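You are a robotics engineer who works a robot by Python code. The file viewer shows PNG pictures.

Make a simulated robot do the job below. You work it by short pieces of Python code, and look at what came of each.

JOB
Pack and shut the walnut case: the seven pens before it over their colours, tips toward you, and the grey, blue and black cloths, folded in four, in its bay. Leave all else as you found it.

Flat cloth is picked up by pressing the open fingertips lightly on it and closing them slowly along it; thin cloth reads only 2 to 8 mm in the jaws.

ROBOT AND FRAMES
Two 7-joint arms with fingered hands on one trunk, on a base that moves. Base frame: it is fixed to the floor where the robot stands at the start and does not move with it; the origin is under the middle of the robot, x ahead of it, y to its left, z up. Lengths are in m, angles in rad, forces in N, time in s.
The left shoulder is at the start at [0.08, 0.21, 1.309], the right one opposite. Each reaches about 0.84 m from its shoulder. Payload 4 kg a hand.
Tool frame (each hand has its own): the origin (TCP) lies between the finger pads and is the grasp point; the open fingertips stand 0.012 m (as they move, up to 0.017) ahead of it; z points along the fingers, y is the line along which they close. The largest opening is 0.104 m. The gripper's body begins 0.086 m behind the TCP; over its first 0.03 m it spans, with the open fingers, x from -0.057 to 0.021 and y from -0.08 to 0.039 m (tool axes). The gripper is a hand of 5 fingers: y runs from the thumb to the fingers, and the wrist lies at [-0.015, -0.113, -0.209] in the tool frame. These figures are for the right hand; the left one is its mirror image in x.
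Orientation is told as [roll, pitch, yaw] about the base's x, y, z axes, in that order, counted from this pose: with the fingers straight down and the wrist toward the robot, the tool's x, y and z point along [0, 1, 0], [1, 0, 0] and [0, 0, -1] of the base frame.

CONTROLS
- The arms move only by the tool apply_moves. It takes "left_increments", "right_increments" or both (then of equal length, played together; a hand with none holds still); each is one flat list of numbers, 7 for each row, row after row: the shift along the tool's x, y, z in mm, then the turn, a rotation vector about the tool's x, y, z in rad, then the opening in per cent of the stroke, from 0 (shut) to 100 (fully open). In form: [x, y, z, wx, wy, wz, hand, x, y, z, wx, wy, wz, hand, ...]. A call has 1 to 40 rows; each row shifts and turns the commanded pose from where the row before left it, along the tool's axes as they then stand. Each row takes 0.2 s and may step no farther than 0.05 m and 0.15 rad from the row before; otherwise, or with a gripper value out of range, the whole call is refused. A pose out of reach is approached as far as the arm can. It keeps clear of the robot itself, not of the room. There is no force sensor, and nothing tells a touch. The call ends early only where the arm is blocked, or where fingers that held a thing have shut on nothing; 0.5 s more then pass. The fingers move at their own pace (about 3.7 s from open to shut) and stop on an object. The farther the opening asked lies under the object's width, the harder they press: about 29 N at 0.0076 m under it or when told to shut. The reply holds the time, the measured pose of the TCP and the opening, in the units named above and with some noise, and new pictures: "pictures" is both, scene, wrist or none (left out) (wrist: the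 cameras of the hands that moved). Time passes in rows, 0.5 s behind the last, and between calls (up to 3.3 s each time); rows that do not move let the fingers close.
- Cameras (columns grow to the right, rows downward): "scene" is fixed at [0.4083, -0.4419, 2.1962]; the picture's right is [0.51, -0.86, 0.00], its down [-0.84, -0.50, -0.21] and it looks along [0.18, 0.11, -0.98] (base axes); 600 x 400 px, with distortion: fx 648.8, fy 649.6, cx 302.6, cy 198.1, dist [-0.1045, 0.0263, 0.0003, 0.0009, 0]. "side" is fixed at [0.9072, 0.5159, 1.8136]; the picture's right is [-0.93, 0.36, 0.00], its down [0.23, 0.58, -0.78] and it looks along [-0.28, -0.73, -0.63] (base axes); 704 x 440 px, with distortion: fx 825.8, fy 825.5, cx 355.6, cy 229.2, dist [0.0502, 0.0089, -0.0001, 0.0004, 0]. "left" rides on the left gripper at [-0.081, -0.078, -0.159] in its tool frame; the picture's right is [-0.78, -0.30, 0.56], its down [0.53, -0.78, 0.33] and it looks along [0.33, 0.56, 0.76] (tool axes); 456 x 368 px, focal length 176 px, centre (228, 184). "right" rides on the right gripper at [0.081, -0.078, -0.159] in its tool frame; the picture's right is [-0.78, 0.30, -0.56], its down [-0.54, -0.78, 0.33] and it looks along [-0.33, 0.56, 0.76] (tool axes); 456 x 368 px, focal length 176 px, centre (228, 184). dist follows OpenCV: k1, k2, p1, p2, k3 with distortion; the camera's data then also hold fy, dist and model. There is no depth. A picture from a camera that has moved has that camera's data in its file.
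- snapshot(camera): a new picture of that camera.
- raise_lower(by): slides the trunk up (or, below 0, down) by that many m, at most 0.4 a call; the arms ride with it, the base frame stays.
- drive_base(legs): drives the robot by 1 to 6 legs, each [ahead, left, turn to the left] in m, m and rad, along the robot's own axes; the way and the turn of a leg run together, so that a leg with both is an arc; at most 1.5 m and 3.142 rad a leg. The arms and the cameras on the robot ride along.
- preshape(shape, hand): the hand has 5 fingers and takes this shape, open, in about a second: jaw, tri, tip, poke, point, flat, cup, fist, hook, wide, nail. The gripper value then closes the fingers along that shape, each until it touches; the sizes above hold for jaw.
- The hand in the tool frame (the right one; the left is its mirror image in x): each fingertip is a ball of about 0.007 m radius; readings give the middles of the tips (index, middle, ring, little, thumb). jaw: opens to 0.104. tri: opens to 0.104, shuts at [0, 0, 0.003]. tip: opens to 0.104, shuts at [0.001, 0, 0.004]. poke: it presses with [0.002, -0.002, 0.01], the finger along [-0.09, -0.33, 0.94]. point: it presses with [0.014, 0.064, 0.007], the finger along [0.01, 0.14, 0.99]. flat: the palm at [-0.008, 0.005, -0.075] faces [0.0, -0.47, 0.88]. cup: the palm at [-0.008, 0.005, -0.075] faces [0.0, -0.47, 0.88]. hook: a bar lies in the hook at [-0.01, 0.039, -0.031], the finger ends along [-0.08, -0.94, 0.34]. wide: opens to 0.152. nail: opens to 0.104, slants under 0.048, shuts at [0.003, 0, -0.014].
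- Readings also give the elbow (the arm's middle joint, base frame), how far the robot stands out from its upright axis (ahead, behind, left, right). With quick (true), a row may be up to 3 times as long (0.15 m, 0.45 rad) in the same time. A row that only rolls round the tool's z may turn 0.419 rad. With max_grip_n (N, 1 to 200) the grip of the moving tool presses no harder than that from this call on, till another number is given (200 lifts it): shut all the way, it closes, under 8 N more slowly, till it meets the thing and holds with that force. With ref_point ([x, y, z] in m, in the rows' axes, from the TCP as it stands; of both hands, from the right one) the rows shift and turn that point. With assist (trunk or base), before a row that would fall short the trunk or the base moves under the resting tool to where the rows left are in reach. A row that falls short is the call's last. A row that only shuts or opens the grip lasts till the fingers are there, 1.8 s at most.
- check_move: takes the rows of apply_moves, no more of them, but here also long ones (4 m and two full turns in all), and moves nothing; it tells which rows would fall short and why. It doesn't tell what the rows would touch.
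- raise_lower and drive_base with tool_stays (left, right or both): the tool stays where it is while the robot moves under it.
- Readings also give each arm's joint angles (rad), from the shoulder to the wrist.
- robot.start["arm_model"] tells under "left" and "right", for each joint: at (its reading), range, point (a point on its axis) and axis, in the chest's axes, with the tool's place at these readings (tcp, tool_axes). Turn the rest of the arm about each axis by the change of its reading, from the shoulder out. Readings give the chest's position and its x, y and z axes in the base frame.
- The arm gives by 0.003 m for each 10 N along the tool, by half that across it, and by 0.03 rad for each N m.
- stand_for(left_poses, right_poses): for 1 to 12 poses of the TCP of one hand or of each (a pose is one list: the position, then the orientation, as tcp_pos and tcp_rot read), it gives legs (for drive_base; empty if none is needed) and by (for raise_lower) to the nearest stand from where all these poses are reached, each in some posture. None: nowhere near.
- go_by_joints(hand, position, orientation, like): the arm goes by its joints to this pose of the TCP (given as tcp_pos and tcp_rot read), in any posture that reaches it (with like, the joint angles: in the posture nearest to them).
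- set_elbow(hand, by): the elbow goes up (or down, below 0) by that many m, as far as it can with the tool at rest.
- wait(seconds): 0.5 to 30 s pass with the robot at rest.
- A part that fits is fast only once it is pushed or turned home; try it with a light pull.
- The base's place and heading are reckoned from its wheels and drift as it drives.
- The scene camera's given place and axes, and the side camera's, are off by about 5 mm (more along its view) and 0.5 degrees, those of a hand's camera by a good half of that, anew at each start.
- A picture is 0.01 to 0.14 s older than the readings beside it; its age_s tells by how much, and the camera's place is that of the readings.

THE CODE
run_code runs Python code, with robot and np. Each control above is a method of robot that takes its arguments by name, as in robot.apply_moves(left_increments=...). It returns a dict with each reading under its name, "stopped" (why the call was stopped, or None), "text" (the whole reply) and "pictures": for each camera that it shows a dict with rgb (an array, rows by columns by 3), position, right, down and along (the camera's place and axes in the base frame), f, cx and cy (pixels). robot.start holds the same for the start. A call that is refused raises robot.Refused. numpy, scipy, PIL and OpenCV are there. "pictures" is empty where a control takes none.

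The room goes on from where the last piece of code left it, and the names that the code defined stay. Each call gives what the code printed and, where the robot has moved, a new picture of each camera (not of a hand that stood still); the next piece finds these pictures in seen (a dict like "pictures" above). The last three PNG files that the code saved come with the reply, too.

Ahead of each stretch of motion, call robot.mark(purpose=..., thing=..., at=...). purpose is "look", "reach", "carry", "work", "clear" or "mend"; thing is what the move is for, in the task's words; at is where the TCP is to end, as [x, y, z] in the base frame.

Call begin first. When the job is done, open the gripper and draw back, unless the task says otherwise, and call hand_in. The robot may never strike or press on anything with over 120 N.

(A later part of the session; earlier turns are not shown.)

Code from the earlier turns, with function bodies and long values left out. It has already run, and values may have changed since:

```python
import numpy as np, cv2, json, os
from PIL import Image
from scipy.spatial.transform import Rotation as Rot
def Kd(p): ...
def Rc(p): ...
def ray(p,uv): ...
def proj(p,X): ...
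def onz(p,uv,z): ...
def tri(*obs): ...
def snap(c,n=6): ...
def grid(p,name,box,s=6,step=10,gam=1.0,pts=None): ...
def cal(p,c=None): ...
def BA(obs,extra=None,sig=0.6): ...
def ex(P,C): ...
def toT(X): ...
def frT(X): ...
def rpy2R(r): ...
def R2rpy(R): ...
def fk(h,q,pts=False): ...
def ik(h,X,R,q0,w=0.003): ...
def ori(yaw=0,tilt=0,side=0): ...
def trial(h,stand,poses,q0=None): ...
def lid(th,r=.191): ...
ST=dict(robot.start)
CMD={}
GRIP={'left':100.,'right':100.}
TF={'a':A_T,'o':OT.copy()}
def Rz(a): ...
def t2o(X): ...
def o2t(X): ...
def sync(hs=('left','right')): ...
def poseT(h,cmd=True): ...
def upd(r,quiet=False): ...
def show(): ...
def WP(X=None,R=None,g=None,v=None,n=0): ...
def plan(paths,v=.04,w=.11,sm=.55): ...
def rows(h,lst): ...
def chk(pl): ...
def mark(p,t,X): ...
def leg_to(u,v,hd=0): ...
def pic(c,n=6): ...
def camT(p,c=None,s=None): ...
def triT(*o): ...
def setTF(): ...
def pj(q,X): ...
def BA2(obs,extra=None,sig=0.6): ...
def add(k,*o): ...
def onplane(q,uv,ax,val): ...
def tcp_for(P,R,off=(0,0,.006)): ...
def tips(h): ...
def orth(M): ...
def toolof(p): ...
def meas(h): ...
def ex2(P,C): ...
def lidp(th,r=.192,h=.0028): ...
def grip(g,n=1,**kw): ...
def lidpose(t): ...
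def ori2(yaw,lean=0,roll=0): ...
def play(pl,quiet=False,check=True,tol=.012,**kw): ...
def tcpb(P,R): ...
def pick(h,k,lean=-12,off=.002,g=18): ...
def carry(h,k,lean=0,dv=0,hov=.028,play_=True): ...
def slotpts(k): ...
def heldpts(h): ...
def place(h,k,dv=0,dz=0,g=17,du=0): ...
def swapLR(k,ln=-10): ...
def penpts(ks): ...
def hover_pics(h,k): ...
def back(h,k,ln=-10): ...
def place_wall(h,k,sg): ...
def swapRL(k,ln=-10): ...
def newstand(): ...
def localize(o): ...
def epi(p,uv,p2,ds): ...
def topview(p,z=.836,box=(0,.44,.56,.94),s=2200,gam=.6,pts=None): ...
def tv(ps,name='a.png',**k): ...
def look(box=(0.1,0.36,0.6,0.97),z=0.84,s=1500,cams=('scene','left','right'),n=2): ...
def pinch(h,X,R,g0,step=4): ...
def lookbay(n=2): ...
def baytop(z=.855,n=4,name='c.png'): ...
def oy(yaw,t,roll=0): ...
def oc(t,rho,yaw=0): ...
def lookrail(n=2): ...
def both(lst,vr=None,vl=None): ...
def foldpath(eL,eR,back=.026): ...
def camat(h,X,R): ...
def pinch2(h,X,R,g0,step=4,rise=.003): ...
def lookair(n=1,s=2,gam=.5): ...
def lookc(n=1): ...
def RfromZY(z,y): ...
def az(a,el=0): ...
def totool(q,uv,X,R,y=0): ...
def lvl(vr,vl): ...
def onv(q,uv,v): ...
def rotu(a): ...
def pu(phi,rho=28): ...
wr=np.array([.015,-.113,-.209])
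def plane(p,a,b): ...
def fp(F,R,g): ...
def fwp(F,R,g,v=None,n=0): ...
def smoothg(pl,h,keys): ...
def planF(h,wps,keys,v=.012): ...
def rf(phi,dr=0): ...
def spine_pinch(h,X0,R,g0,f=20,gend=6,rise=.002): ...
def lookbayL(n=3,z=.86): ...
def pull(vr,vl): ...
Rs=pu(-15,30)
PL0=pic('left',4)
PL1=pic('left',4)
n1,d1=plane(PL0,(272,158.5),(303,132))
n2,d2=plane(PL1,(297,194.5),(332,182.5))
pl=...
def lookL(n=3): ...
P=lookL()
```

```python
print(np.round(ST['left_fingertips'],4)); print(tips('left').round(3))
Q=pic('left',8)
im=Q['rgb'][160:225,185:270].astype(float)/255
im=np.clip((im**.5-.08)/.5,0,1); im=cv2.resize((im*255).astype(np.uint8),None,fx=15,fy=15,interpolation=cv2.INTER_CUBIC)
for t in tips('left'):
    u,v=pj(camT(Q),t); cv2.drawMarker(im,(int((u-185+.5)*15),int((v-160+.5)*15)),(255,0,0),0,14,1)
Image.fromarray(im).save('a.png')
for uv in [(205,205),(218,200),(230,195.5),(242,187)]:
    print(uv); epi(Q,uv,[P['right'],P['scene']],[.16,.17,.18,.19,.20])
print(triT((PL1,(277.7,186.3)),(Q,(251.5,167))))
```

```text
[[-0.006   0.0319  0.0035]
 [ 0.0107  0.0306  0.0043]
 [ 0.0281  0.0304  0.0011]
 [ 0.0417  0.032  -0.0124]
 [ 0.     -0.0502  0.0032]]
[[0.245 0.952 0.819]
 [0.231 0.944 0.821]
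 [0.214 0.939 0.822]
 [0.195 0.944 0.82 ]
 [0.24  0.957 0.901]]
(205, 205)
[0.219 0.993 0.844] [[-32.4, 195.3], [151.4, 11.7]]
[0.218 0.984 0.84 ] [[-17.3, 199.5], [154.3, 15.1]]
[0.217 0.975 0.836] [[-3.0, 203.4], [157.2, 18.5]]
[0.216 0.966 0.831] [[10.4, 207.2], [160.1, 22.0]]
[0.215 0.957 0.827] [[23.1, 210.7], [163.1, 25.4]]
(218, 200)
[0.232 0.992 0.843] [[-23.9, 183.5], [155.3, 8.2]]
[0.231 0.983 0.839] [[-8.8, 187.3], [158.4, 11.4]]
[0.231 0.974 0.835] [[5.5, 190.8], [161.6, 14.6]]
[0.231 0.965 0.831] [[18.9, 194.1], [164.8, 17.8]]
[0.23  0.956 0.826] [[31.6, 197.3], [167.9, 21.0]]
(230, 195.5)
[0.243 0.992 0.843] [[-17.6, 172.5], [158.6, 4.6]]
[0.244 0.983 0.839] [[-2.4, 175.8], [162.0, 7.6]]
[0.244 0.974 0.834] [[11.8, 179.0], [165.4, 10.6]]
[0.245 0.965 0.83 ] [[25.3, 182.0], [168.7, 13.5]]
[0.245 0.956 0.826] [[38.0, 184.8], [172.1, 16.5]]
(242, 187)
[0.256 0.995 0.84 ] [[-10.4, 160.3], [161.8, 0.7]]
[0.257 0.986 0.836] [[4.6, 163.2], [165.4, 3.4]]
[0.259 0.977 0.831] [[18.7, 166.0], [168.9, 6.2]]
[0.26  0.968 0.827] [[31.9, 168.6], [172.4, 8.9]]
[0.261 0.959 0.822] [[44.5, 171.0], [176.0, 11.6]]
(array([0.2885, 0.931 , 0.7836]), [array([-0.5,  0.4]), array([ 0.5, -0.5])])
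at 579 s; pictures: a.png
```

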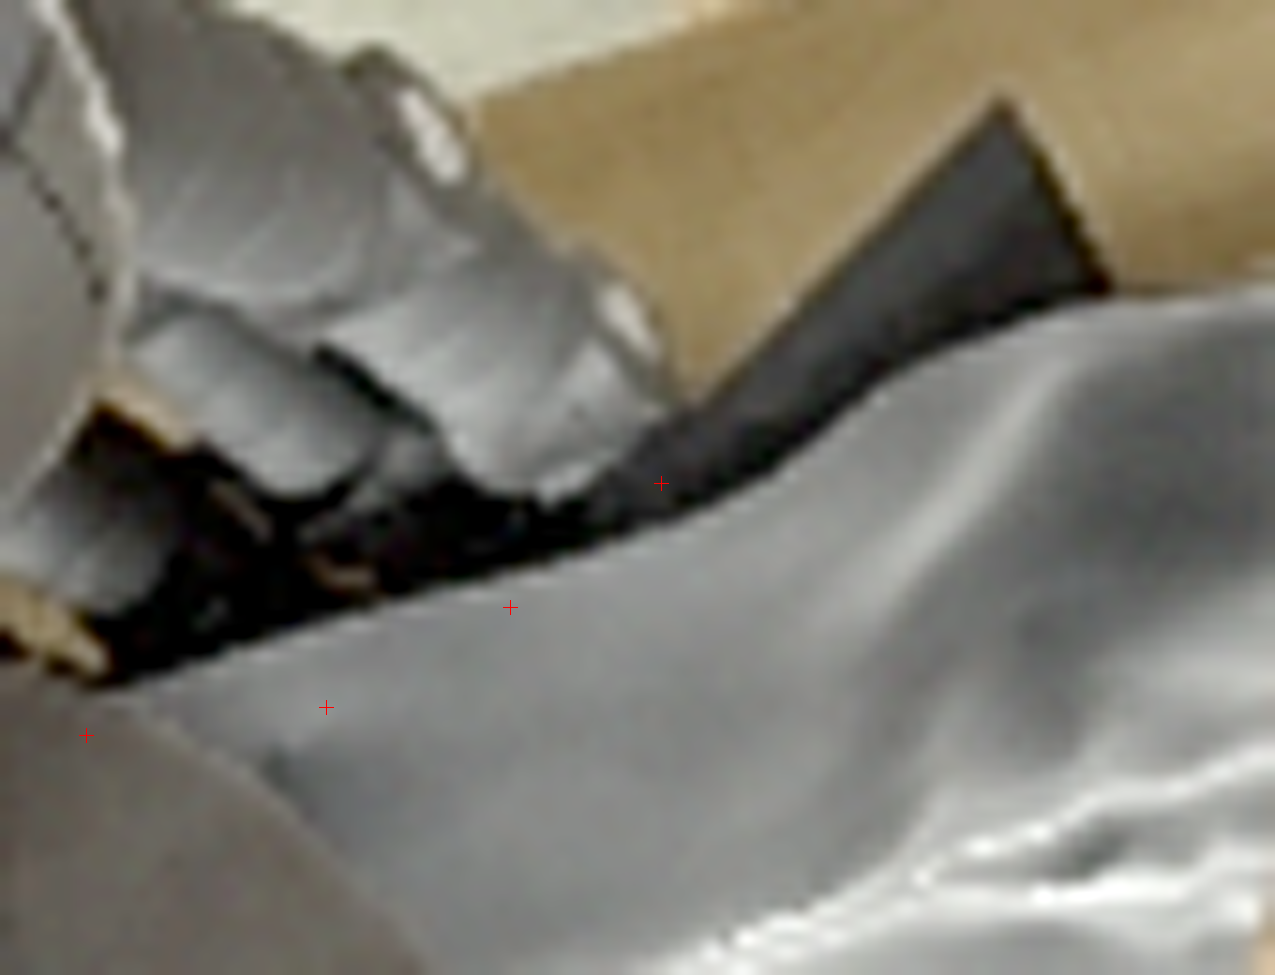

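```python
X,R=poseT('left'); F0=X+R@np.array([.003,.007+.051*.45,.003]); F1=F0+[.0,-.002,.011]
gs=[40,35,30,25,20,15,10,5,0,0,0,0]
seq=[(fp(F0+(F1-F0)*min(1,(i+1)/9),R,max(g,4)),R,g) for i,g in enumerate(gs)]
mark('reach','black cloth',seq[-1][0])
r=robot.apply_moves(left_increments=rows('left',seq),max_grip_n=12); upd(r,True); print(r.get('stopped'))
CMD['left']=(t2o(seq[-1][0]),Rz(TF['a'])@R); GRIP['left']=0; show(); print(np.round(ST['left_fingertips'],4))
P=lookL(5)
```

```text
None
left T [0.2388 0.9509 0.8403] dcmd mm [ 1.5  0.1 -0.4] rot err 0.003 gap 0.0 q [ 0.87  0.38 -0.31  0.86  1.1  -1.53  1.23] elb [-0.11  0.97  1.02]
right T [0.2773 0.7542 0.8626] dcmd mm [ 0.3 -0.8  1.6] rot err 0.005 gap 0.001 q [-0.77  0.69  0.58  0.99 -0.24 -1.3   0.51] elb [-0.04  0.61  1.07]
t 582.5 chest [-0.2402  0.6862  1.3074]
[[-0.0057  0.0027  0.0048]
 [ 0.0109  0.0027  0.005 ]
 [ 0.0277 -0.0015 -0.0002]
 [ 0.0423  0.0029 -0.012 ]
 [-0.0002 -0.0088  0.0045]]
at 583 s; pictures: scene, left, side, a.png, b.png, c.png
```

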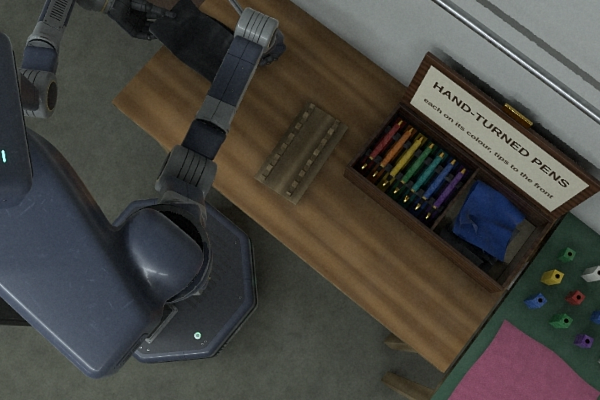

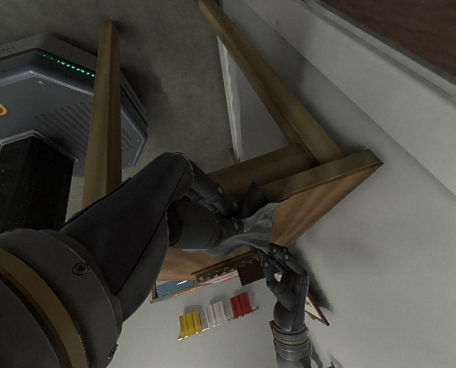

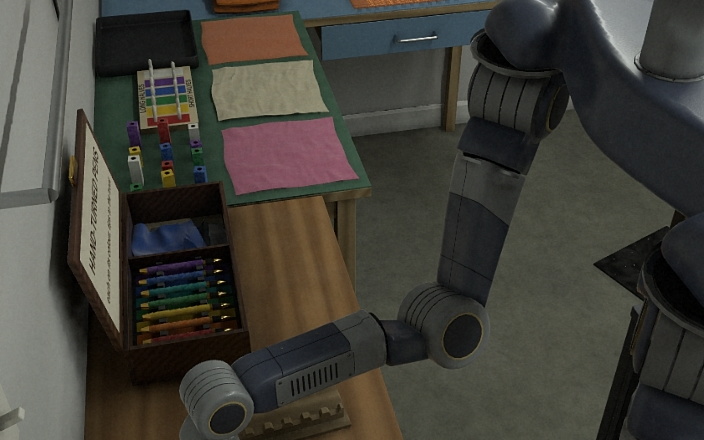

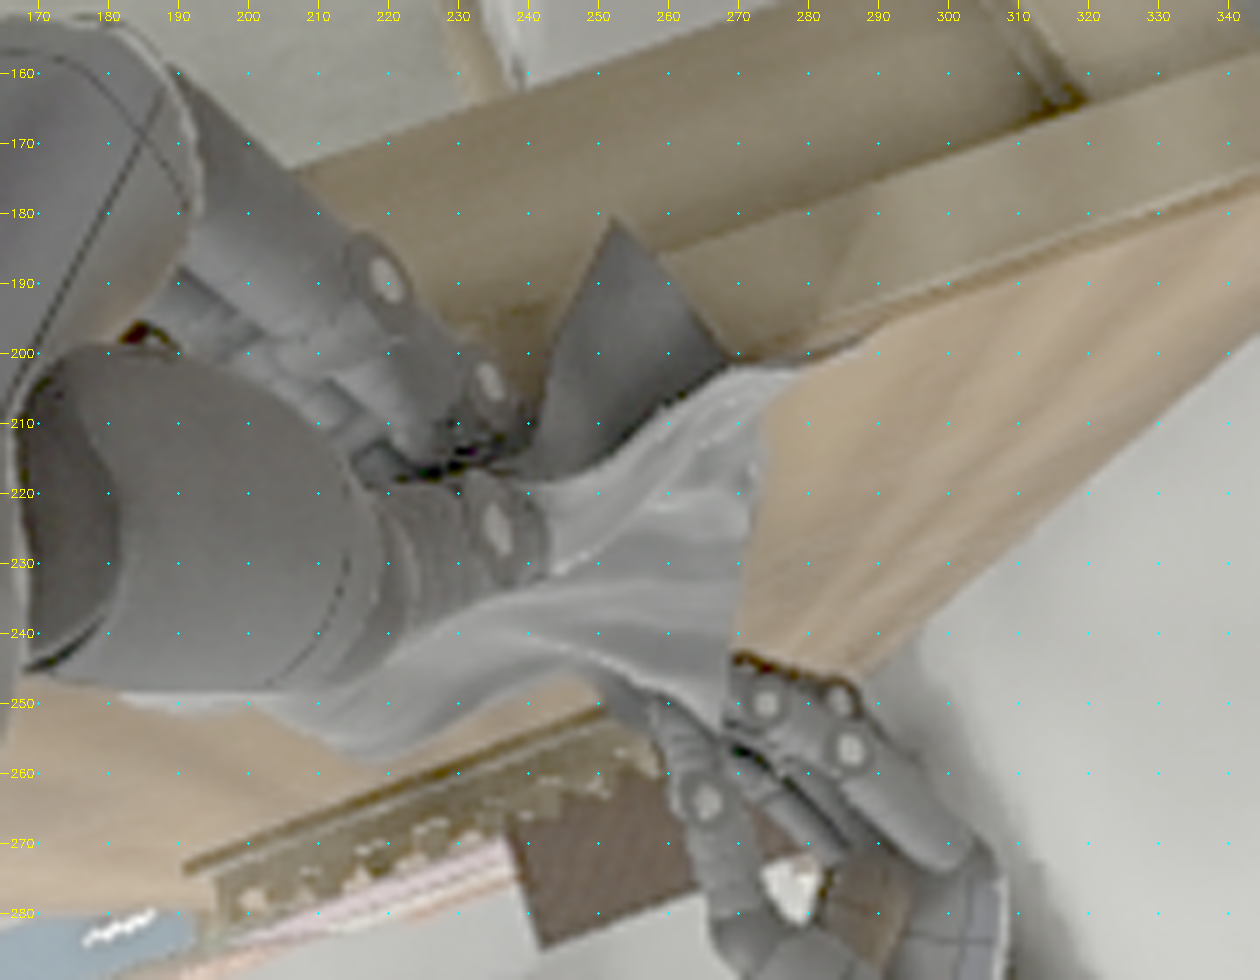

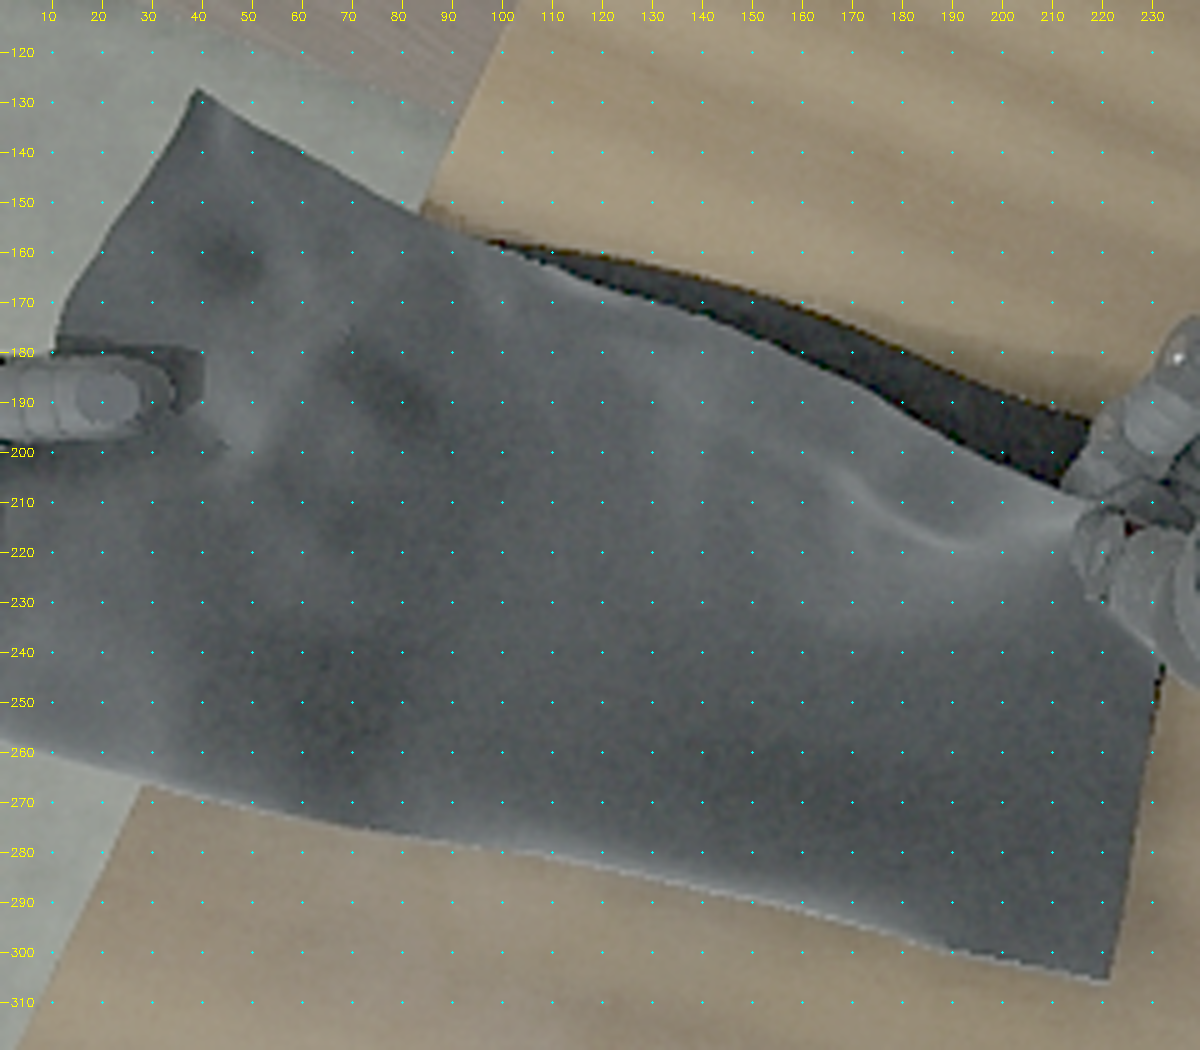

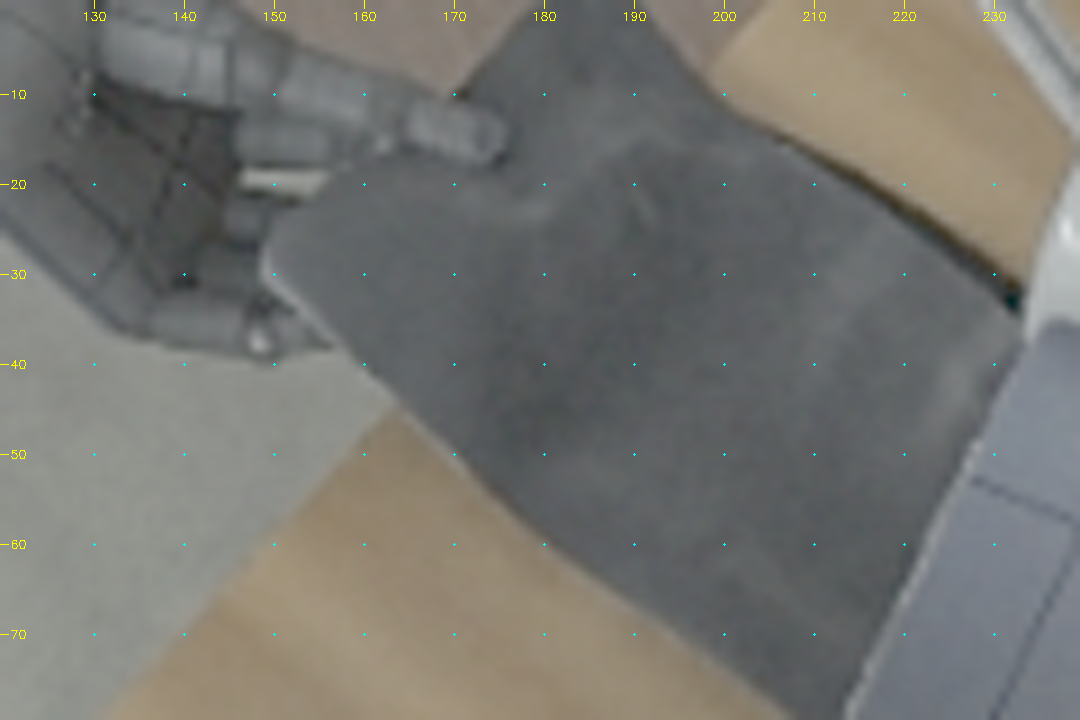

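```python
XR,RR=poseT('right'); XL,RL=poseT('left')
ax=az(0,0)
def rf(phi,dr=0): return Rot.from_rotvec(ax*np.radians(phi)).as_matrix()@RL@Rot.from_euler('y',dr,degrees=True).as_matrix()
Rw=[WP(XR+[.009,0,-.003],RR,g=0,v=.005),WP(XR+[.012,0,-.001],RR,g=22,n=4),WP(XR+[.032,0,.002],RR,g=22,v=.009),WP(XR+[.034,-.005,.05],oc(-20,15,-6),g=30,v=.02),WP([0.25,0.64,0.99],oc(0,17,5),g=40),WP([0.17,0.50,1.03],oc(15,18,22),g=40)]
Lw=[WP(),WP(),WP(),WP(),WP([0.239,0.948,0.856],rf(12,0),g=0,v=.008),WP([0.239,0.932,0.885],rf(34,1),g=0,v=.008)]
pl=plan({'left':Lw,'right':Rw}); chk(pl)
mark('work','black cloth',Lw[-1]['X'])
try: play(pl,True)
except Exception as e: print('EXC',e)
show(); print(np.round(ST['left_fingertips'],4))
P=look(box=(0.12,0.36,0.68,1.0),z=0.84,s=1700,n=3)
grid(camT(P['left']),'c.png',(165,150,345,290),s=7,gam=.35)
```

```text
21 rows: every row is in reach
left fingertips at the last pose, as now bent (base frame): [[0.873, 0.141, 0.881], [0.857, 0.137, 0.877], [0.839, 0.135, 0.879], [0.822, 0.143, 0.878], [0.866, 0.134, 0.89]]
right fingertips at the last pose, as now bent (base frame): [[0.733, -0.264, 1.03], [0.736, -0.28, 1.026], [0.736, -0.297, 1.022], [0.741, -0.316, 1.029], [0.725, -0.272, 1.029]]
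left T [0.2401 0.931  0.8855] dcmd mm [ 1.1 -1.   0.5] rot err 0.007 gap 0.0 q [ 0.82  0.19 -0.45  1.54  0.54 -1.5   1.57] elb [-0.14  0.93  1.01]
right T [0.1698 0.4984 1.0306] dcmd mm [-0.2 -1.6  0.6] rot err 0.002 gap 0.0421 q [-0.38  0.1   0.9   2.09  0.81 -1.68 -0.56] elb [-0.15  0.5   1.01]
t 587.3 chest [-0.2409  0.6851  1.3075]
[[-0.0057  0.0027  0.0048]
 [ 0.0109  0.0027  0.005 ]
 [ 0.0277 -0.0015 -0.0002]
 [ 0.0423  0.0029 -0.012 ]
 [-0.0002 -0.0088  0.0045]]
at 587 s; pictures: scene, right, left, side, a.png, b.png, c.png
```

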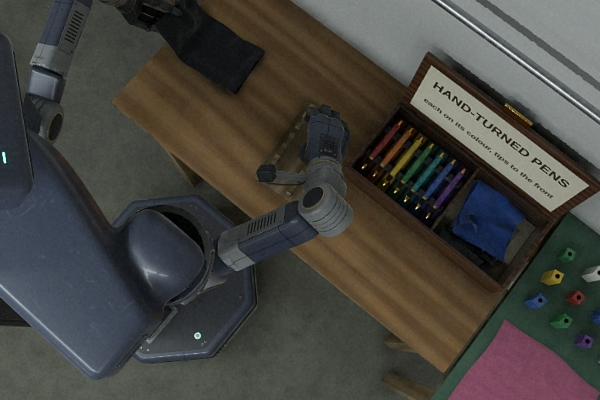

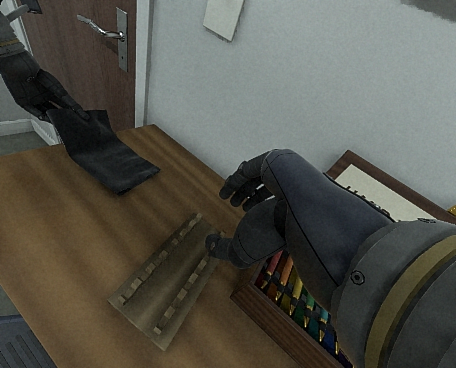

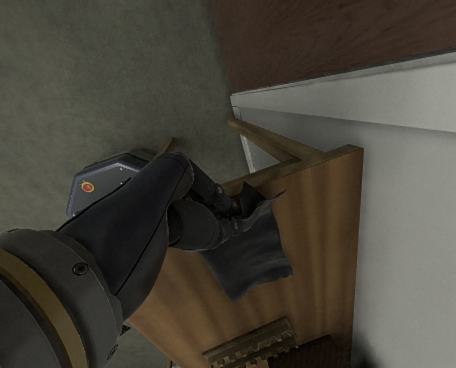

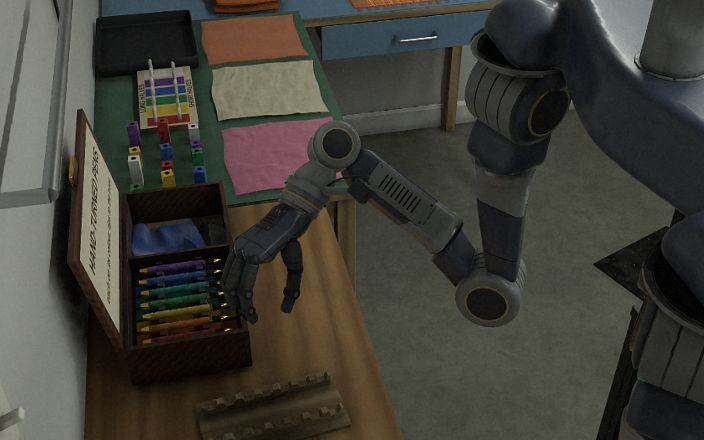

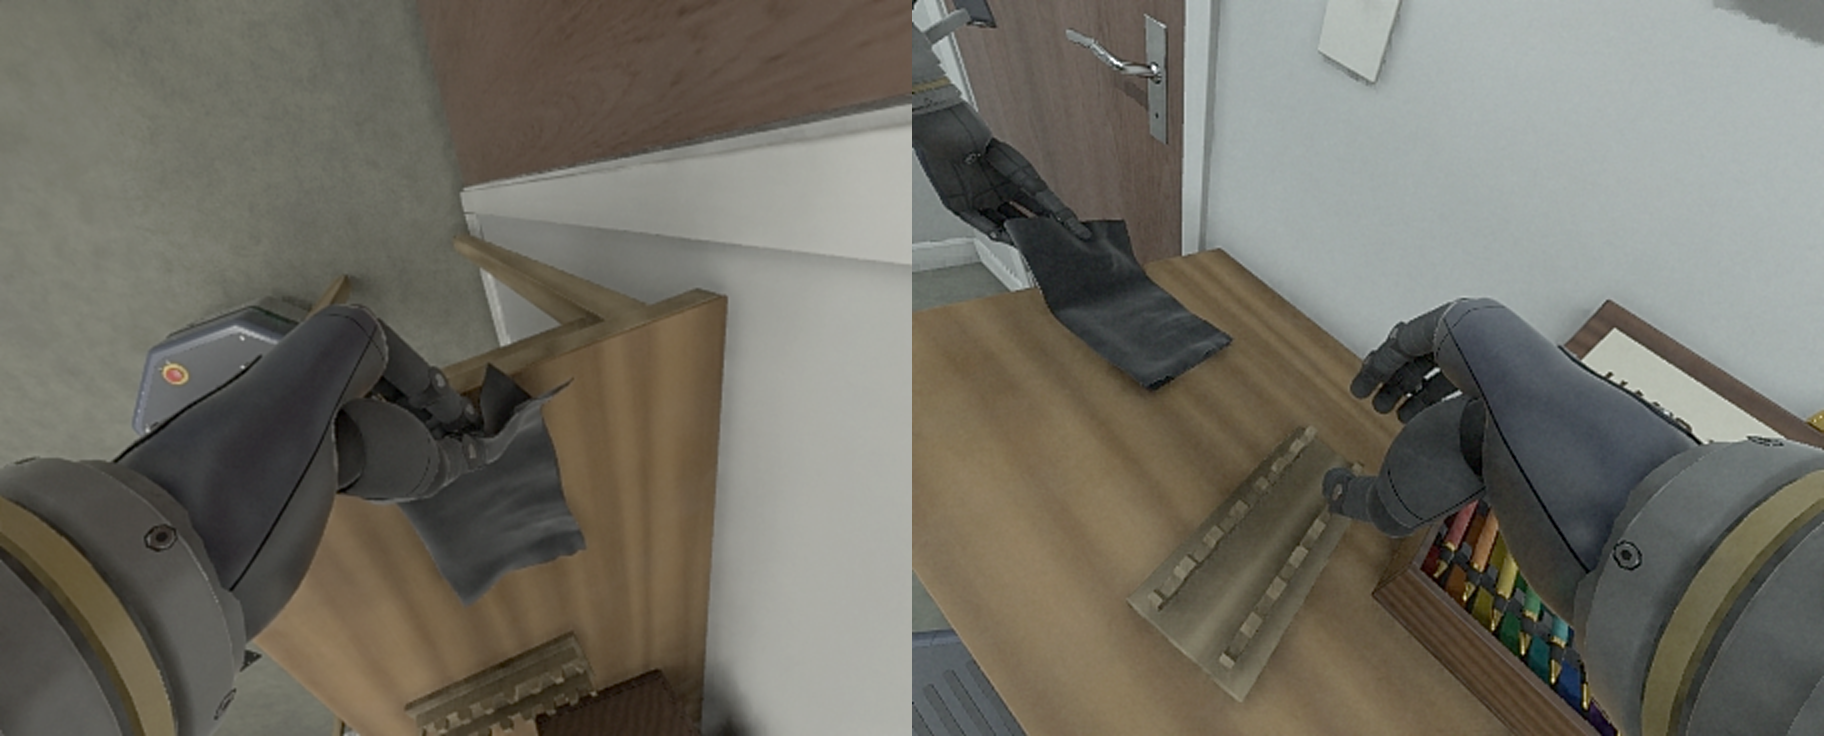

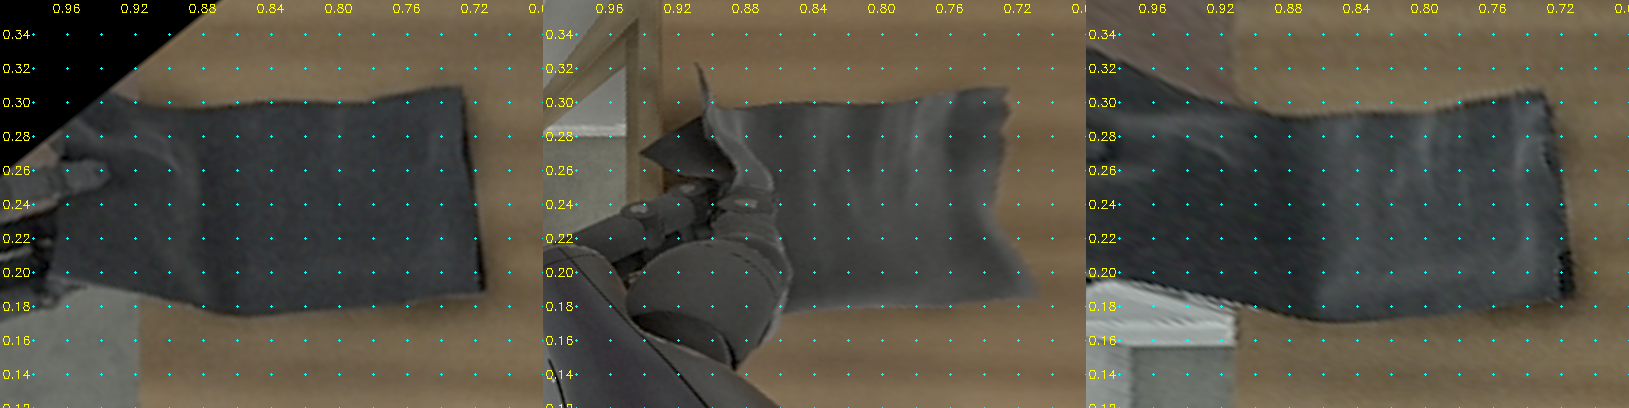

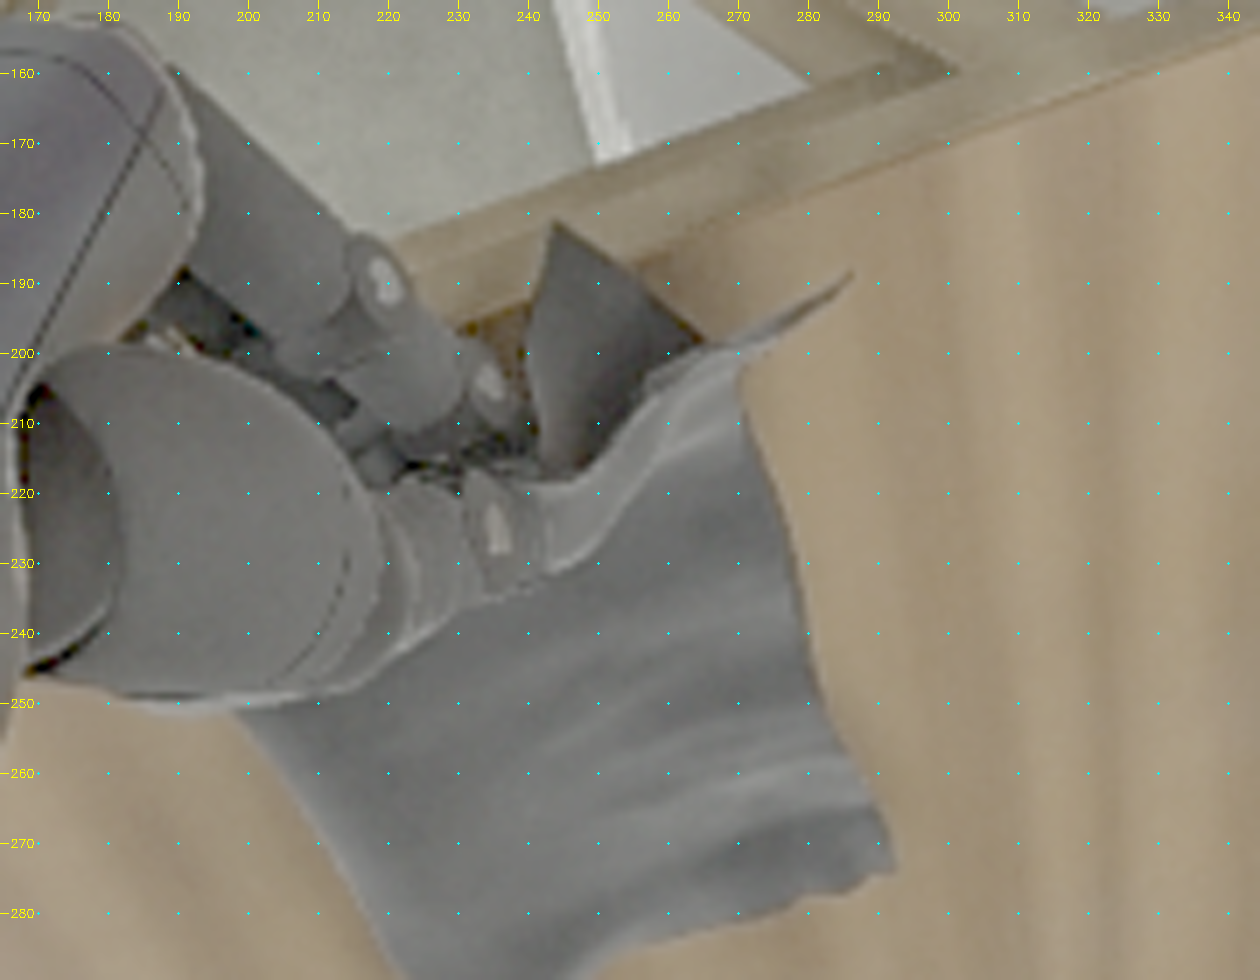

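```python
ax=az(4,0)
L=[WP([0.240,0.895,0.912],rf(60,1),g=0,v=.014),WP([0.243,0.84,0.92],rf(88,1),g=0,v=.014),WP([0.246,0.783,0.90],rf(108,0),g=0,v=.013),WP([0.249,0.740,0.871],rf(117,-1),g=0,v=.009)]
Rr=[WP([0.165,0.46,1.04],oc(16,18,24)),WP([0.16,0.43,1.05],oc(17,18,27)),WP([0.16,0.41,1.055],oc(18,18,30)),WP([0.16,0.405,1.055],oc(18,18,30))]
pl=plan({'left':L,'right':Rr},w=.11); chk(pl)
X,R,g=pl['left'][-1]; print((X+np.array([[-.006,.004,.004],[.027,0,0],[.043,.002,-.012],[0,-.008,.004],[-.081,-.078,-.159],wr])@R.T).round(3).tolist())
mark('work','black cloth',L[-1]['X'])
play(pl,True); show(); print(np.round(ST['left_fingertips'],4))
P=look(box=(0.12,0.36,0.66,0.94),z=0.845,s=2000,n=4)
grid(camT(P['left']),'c.png',(165,150,345,330),s=6,gam=.35)
```

```text
21 rows: every row is in reach
left fingertips at the last pose, as now bent (base frame): [[0.852, -0.047, 0.869], [0.837, -0.042, 0.862], [0.819, -0.044, 0.859], [0.802, -0.041, 0.865], [0.846, -0.056, 0.863]]
right fingertips at the last pose, as now bent (base frame): [[0.725, -0.35, 1.062], [0.733, -0.364, 1.057], [0.739, -0.38, 1.055], [0.745, -0.397, 1.062], [0.678, -0.374, 1.044]]
[[0.256, 0.745, 0.871], [0.224, 0.742, 0.861], [0.205, 0.741, 0.866], [0.251, 0.734, 0.865], [0.268, 0.602, 1.007], [0.163, 0.559, 1.0]]
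left T [0.2495 0.7397 0.8704] dcmd mm [ 0.5 -0.3 -0.6] rot err 0.006 gap 0.0 q [-0.6   0.72 -0.61  0.61 -0.47 -1.96  2.62] elb [-0.    0.8   1.07]
right T [0.1596 0.4033 1.0549] dcmd mm [-0.4 -1.7 -0.1] rot err 0.006 gap 0.0421 q [ 0.51  0.34  0.36  1.87  1.02 -2.02 -0.75] elb [-0.09  0.44  1.02]
t 592.7 chest [-0.2404  0.6833  1.3079]
[[-0.0062  0.0023  0.0042]
 [ 0.0104  0.0028  0.0048]
 [ 0.0277 -0.0015 -0.0002]
 [ 0.0423  0.0029 -0.012 ]
 [ 0.0014 -0.009   0.0038]]
at 593 s; pictures: scene, right, left, side, a.png, b.png, c.png
```

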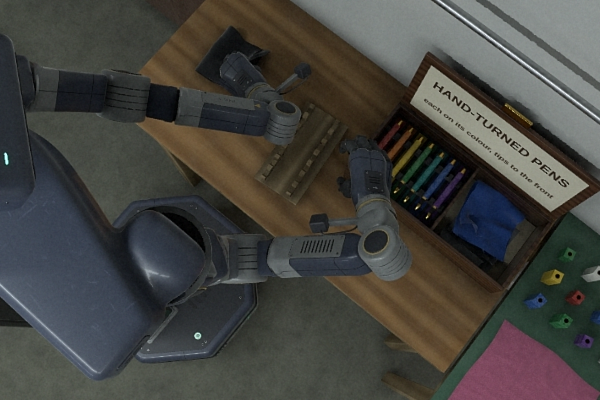

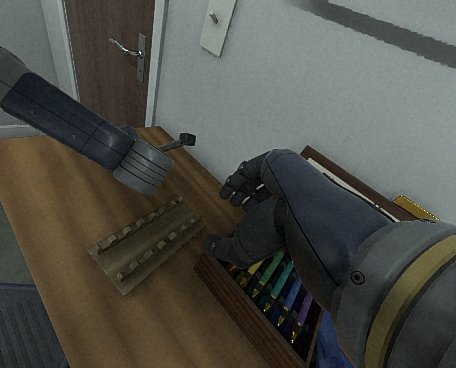

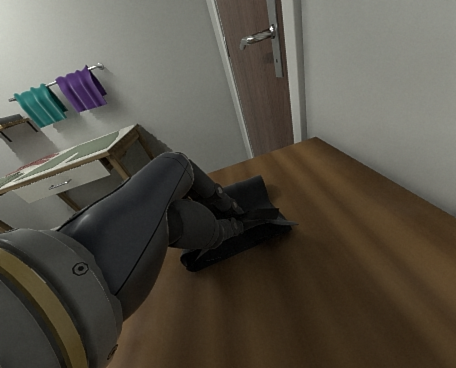

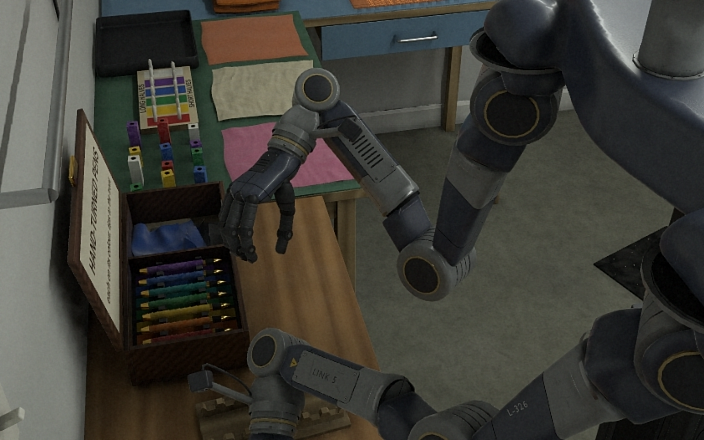

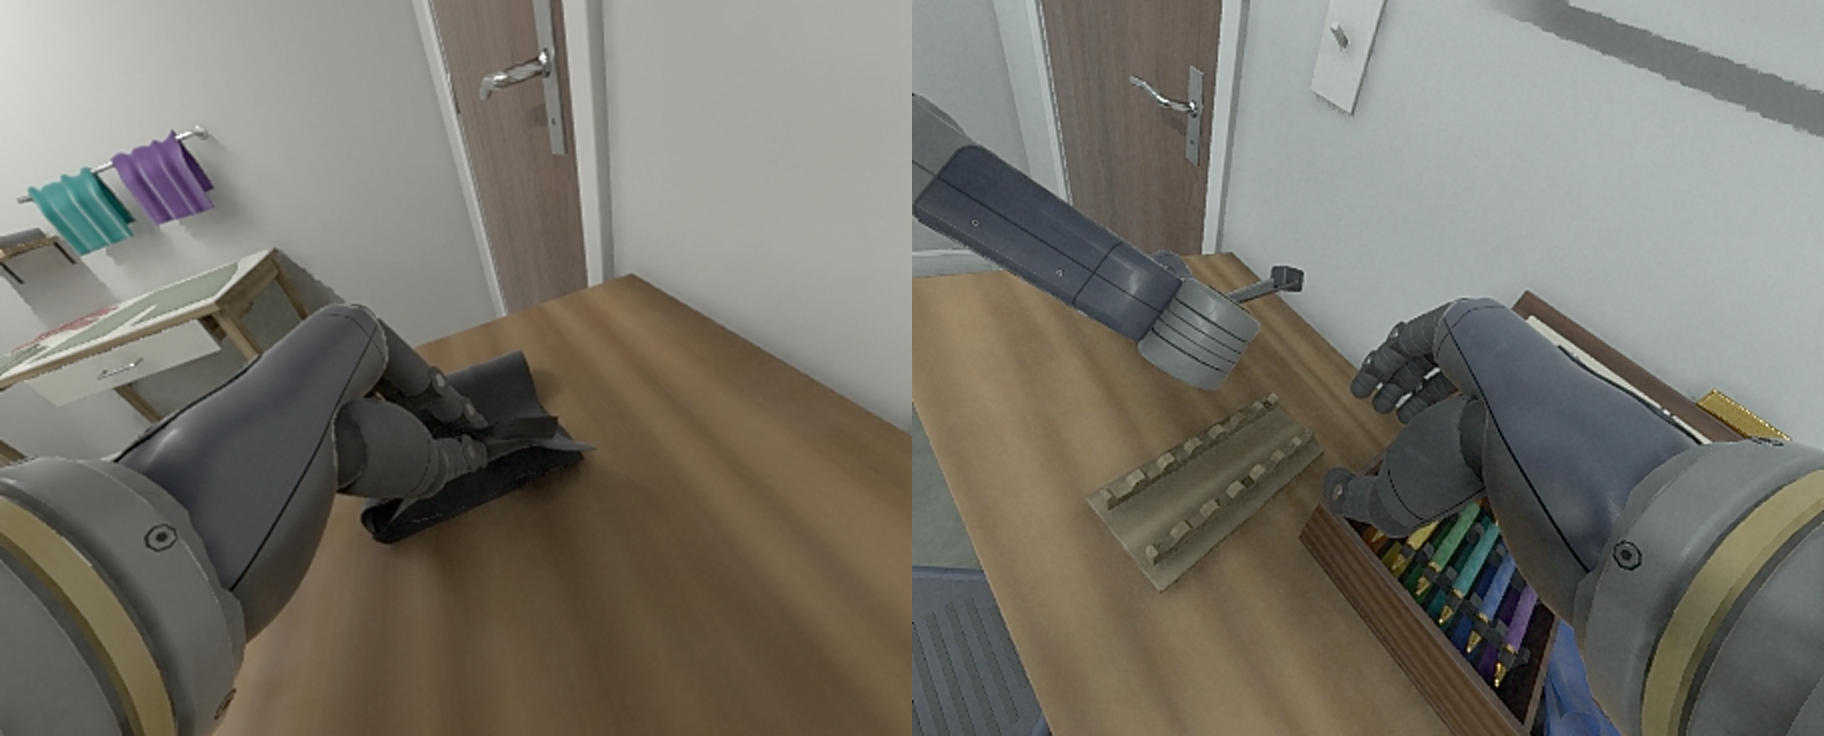

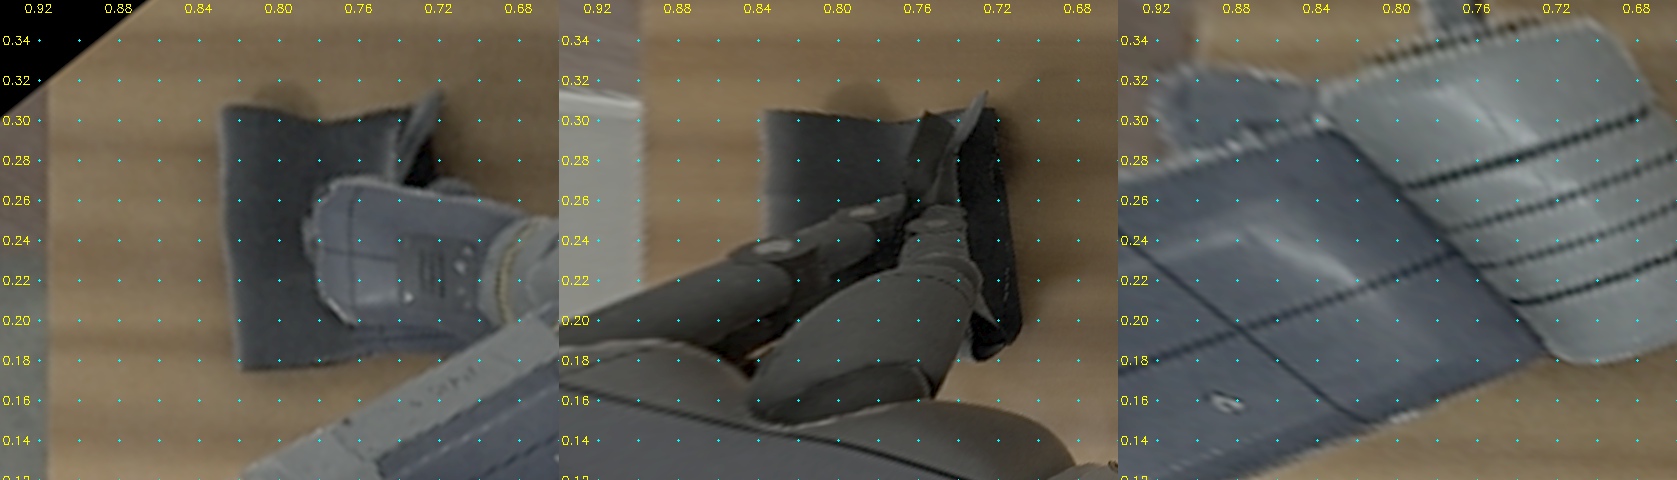

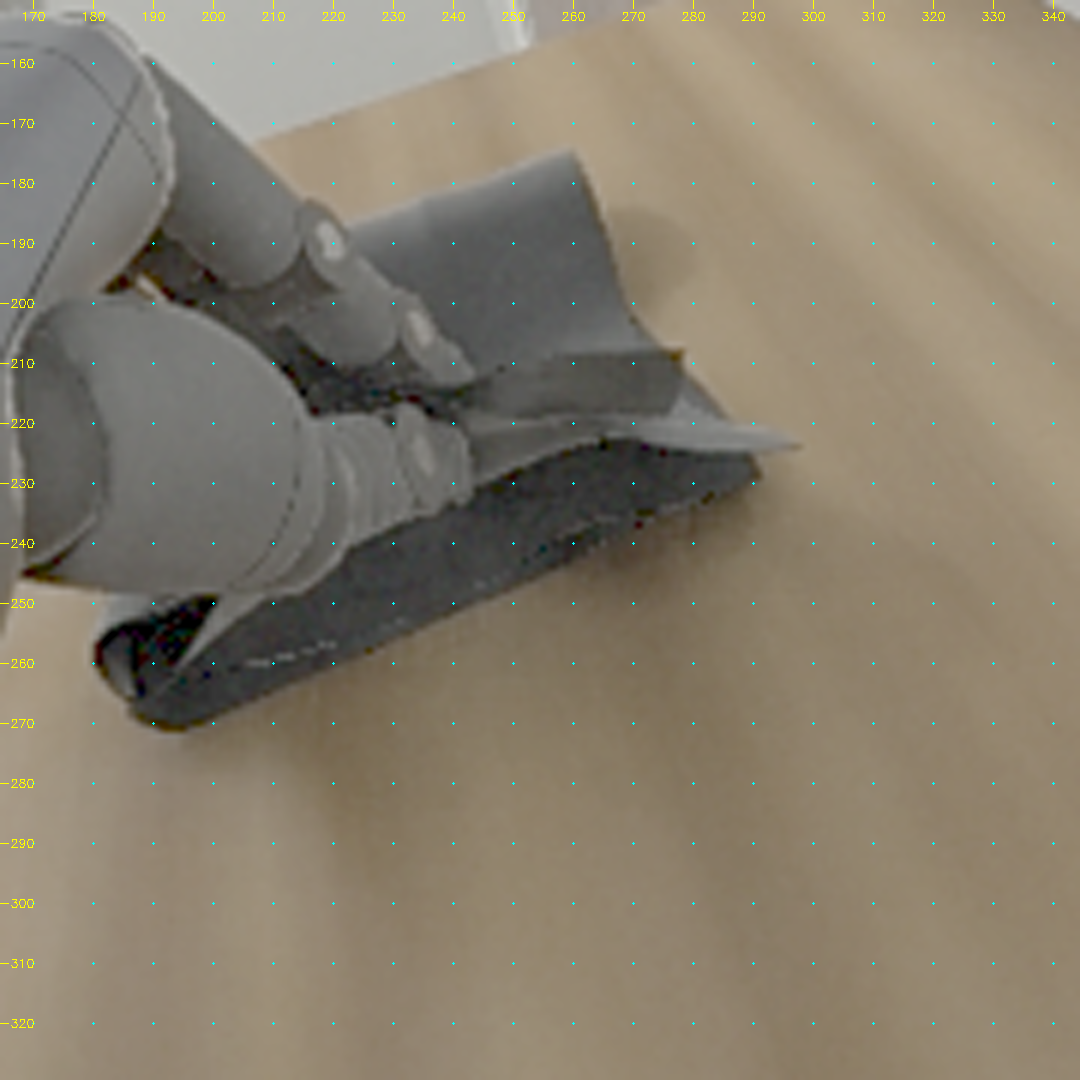

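```python
XL,RL2=poseT('left'); e=az(-86,0)
Sp=np.array([0.243,0.823,0]); nn=az(94,0)
Rk=Rz(np.radians(4))@pu(86,3)
Xk=Sp-0.012*nn+[0,0,0.90]
wps=[WP(XL+e*.012+[0,0,-.001],rf(111,-1),g=26,n=5),WP(XL+e*.029+[0,0,-.002],rf(106,-1),g=26,v=.007),WP(XL+e*.033+[0,0,.025],rf(102,1),g=32,v=.012),WP([0.245,0.76,0.925],Rz(np.radians(4))@pu(90,12),g=42,v=.025),WP(Xk,Rk,g=42,v=.02)]
pl=plan({'left':wps}); chk(pl)
chk(plan({'left':wps+[WP(Xk-[0,0,.056]),WP(Xk-[0,0,.056]-.022*nn),WP(Xk+[-.005,-.03,.05])]}))
mark('reach','black cloth',Xk)
try: play(pl,True)
except Exception as ex: print('EXC',ex)
show()
P=look(box=(0.14,0.35,0.68,0.90),z=0.846,s=2800,cams=('scene','left','right'),n=4)
grid(camT(P['left']),'a.png',(170,140,370,345),s=5,gam=.35,pts=list(tips('left')))
print(tips('left').round(3))
```

```text
17 rows: every row is in reach
left fingertips at the last pose, as now bent (base frame): [[0.857, 0.023, 0.895], [0.84, 0.024, 0.893], [0.823, 0.023, 0.897], [0.809, 0.028, 0.908], [0.849, 0.013, 0.895]]
22 rows: every row is in reach
left fingertips at the last pose, as now bent (base frame): [[0.848, -0.006, 0.945], [0.831, -0.005, 0.943], [0.813, -0.006, 0.947], [0.799, -0.001, 0.958], [0.84, -0.017, 0.945]]
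left T [0.2448 0.8106 0.9001] dcmd mm [ 0.9 -0.4  0.1] rot err 0.007 gap 0.0421 q [-0.37  0.54 -0.12  1.22 -0.49 -1.98  1.97] elb [-0.03  0.85  1.04]
right T [0.1596 0.4036 1.0551] dcmd mm [-0.4 -1.4  0.1] rot err 0.006 gap 0.0421 q [ 0.51  0.34  0.36  1.87  1.02 -2.02 -0.75] elb [-0.09  0.44  1.02]
t 596.4 chest [-0.2404  0.6836  1.3082]
[[0.249 0.84  0.893]
 [0.232 0.839 0.894]
 [0.216 0.837 0.896]
 [0.2   0.84  0.909]
 [0.247 0.781 0.899]]
at 596 s; pictures: scene, left, side, b.png, a.png
```

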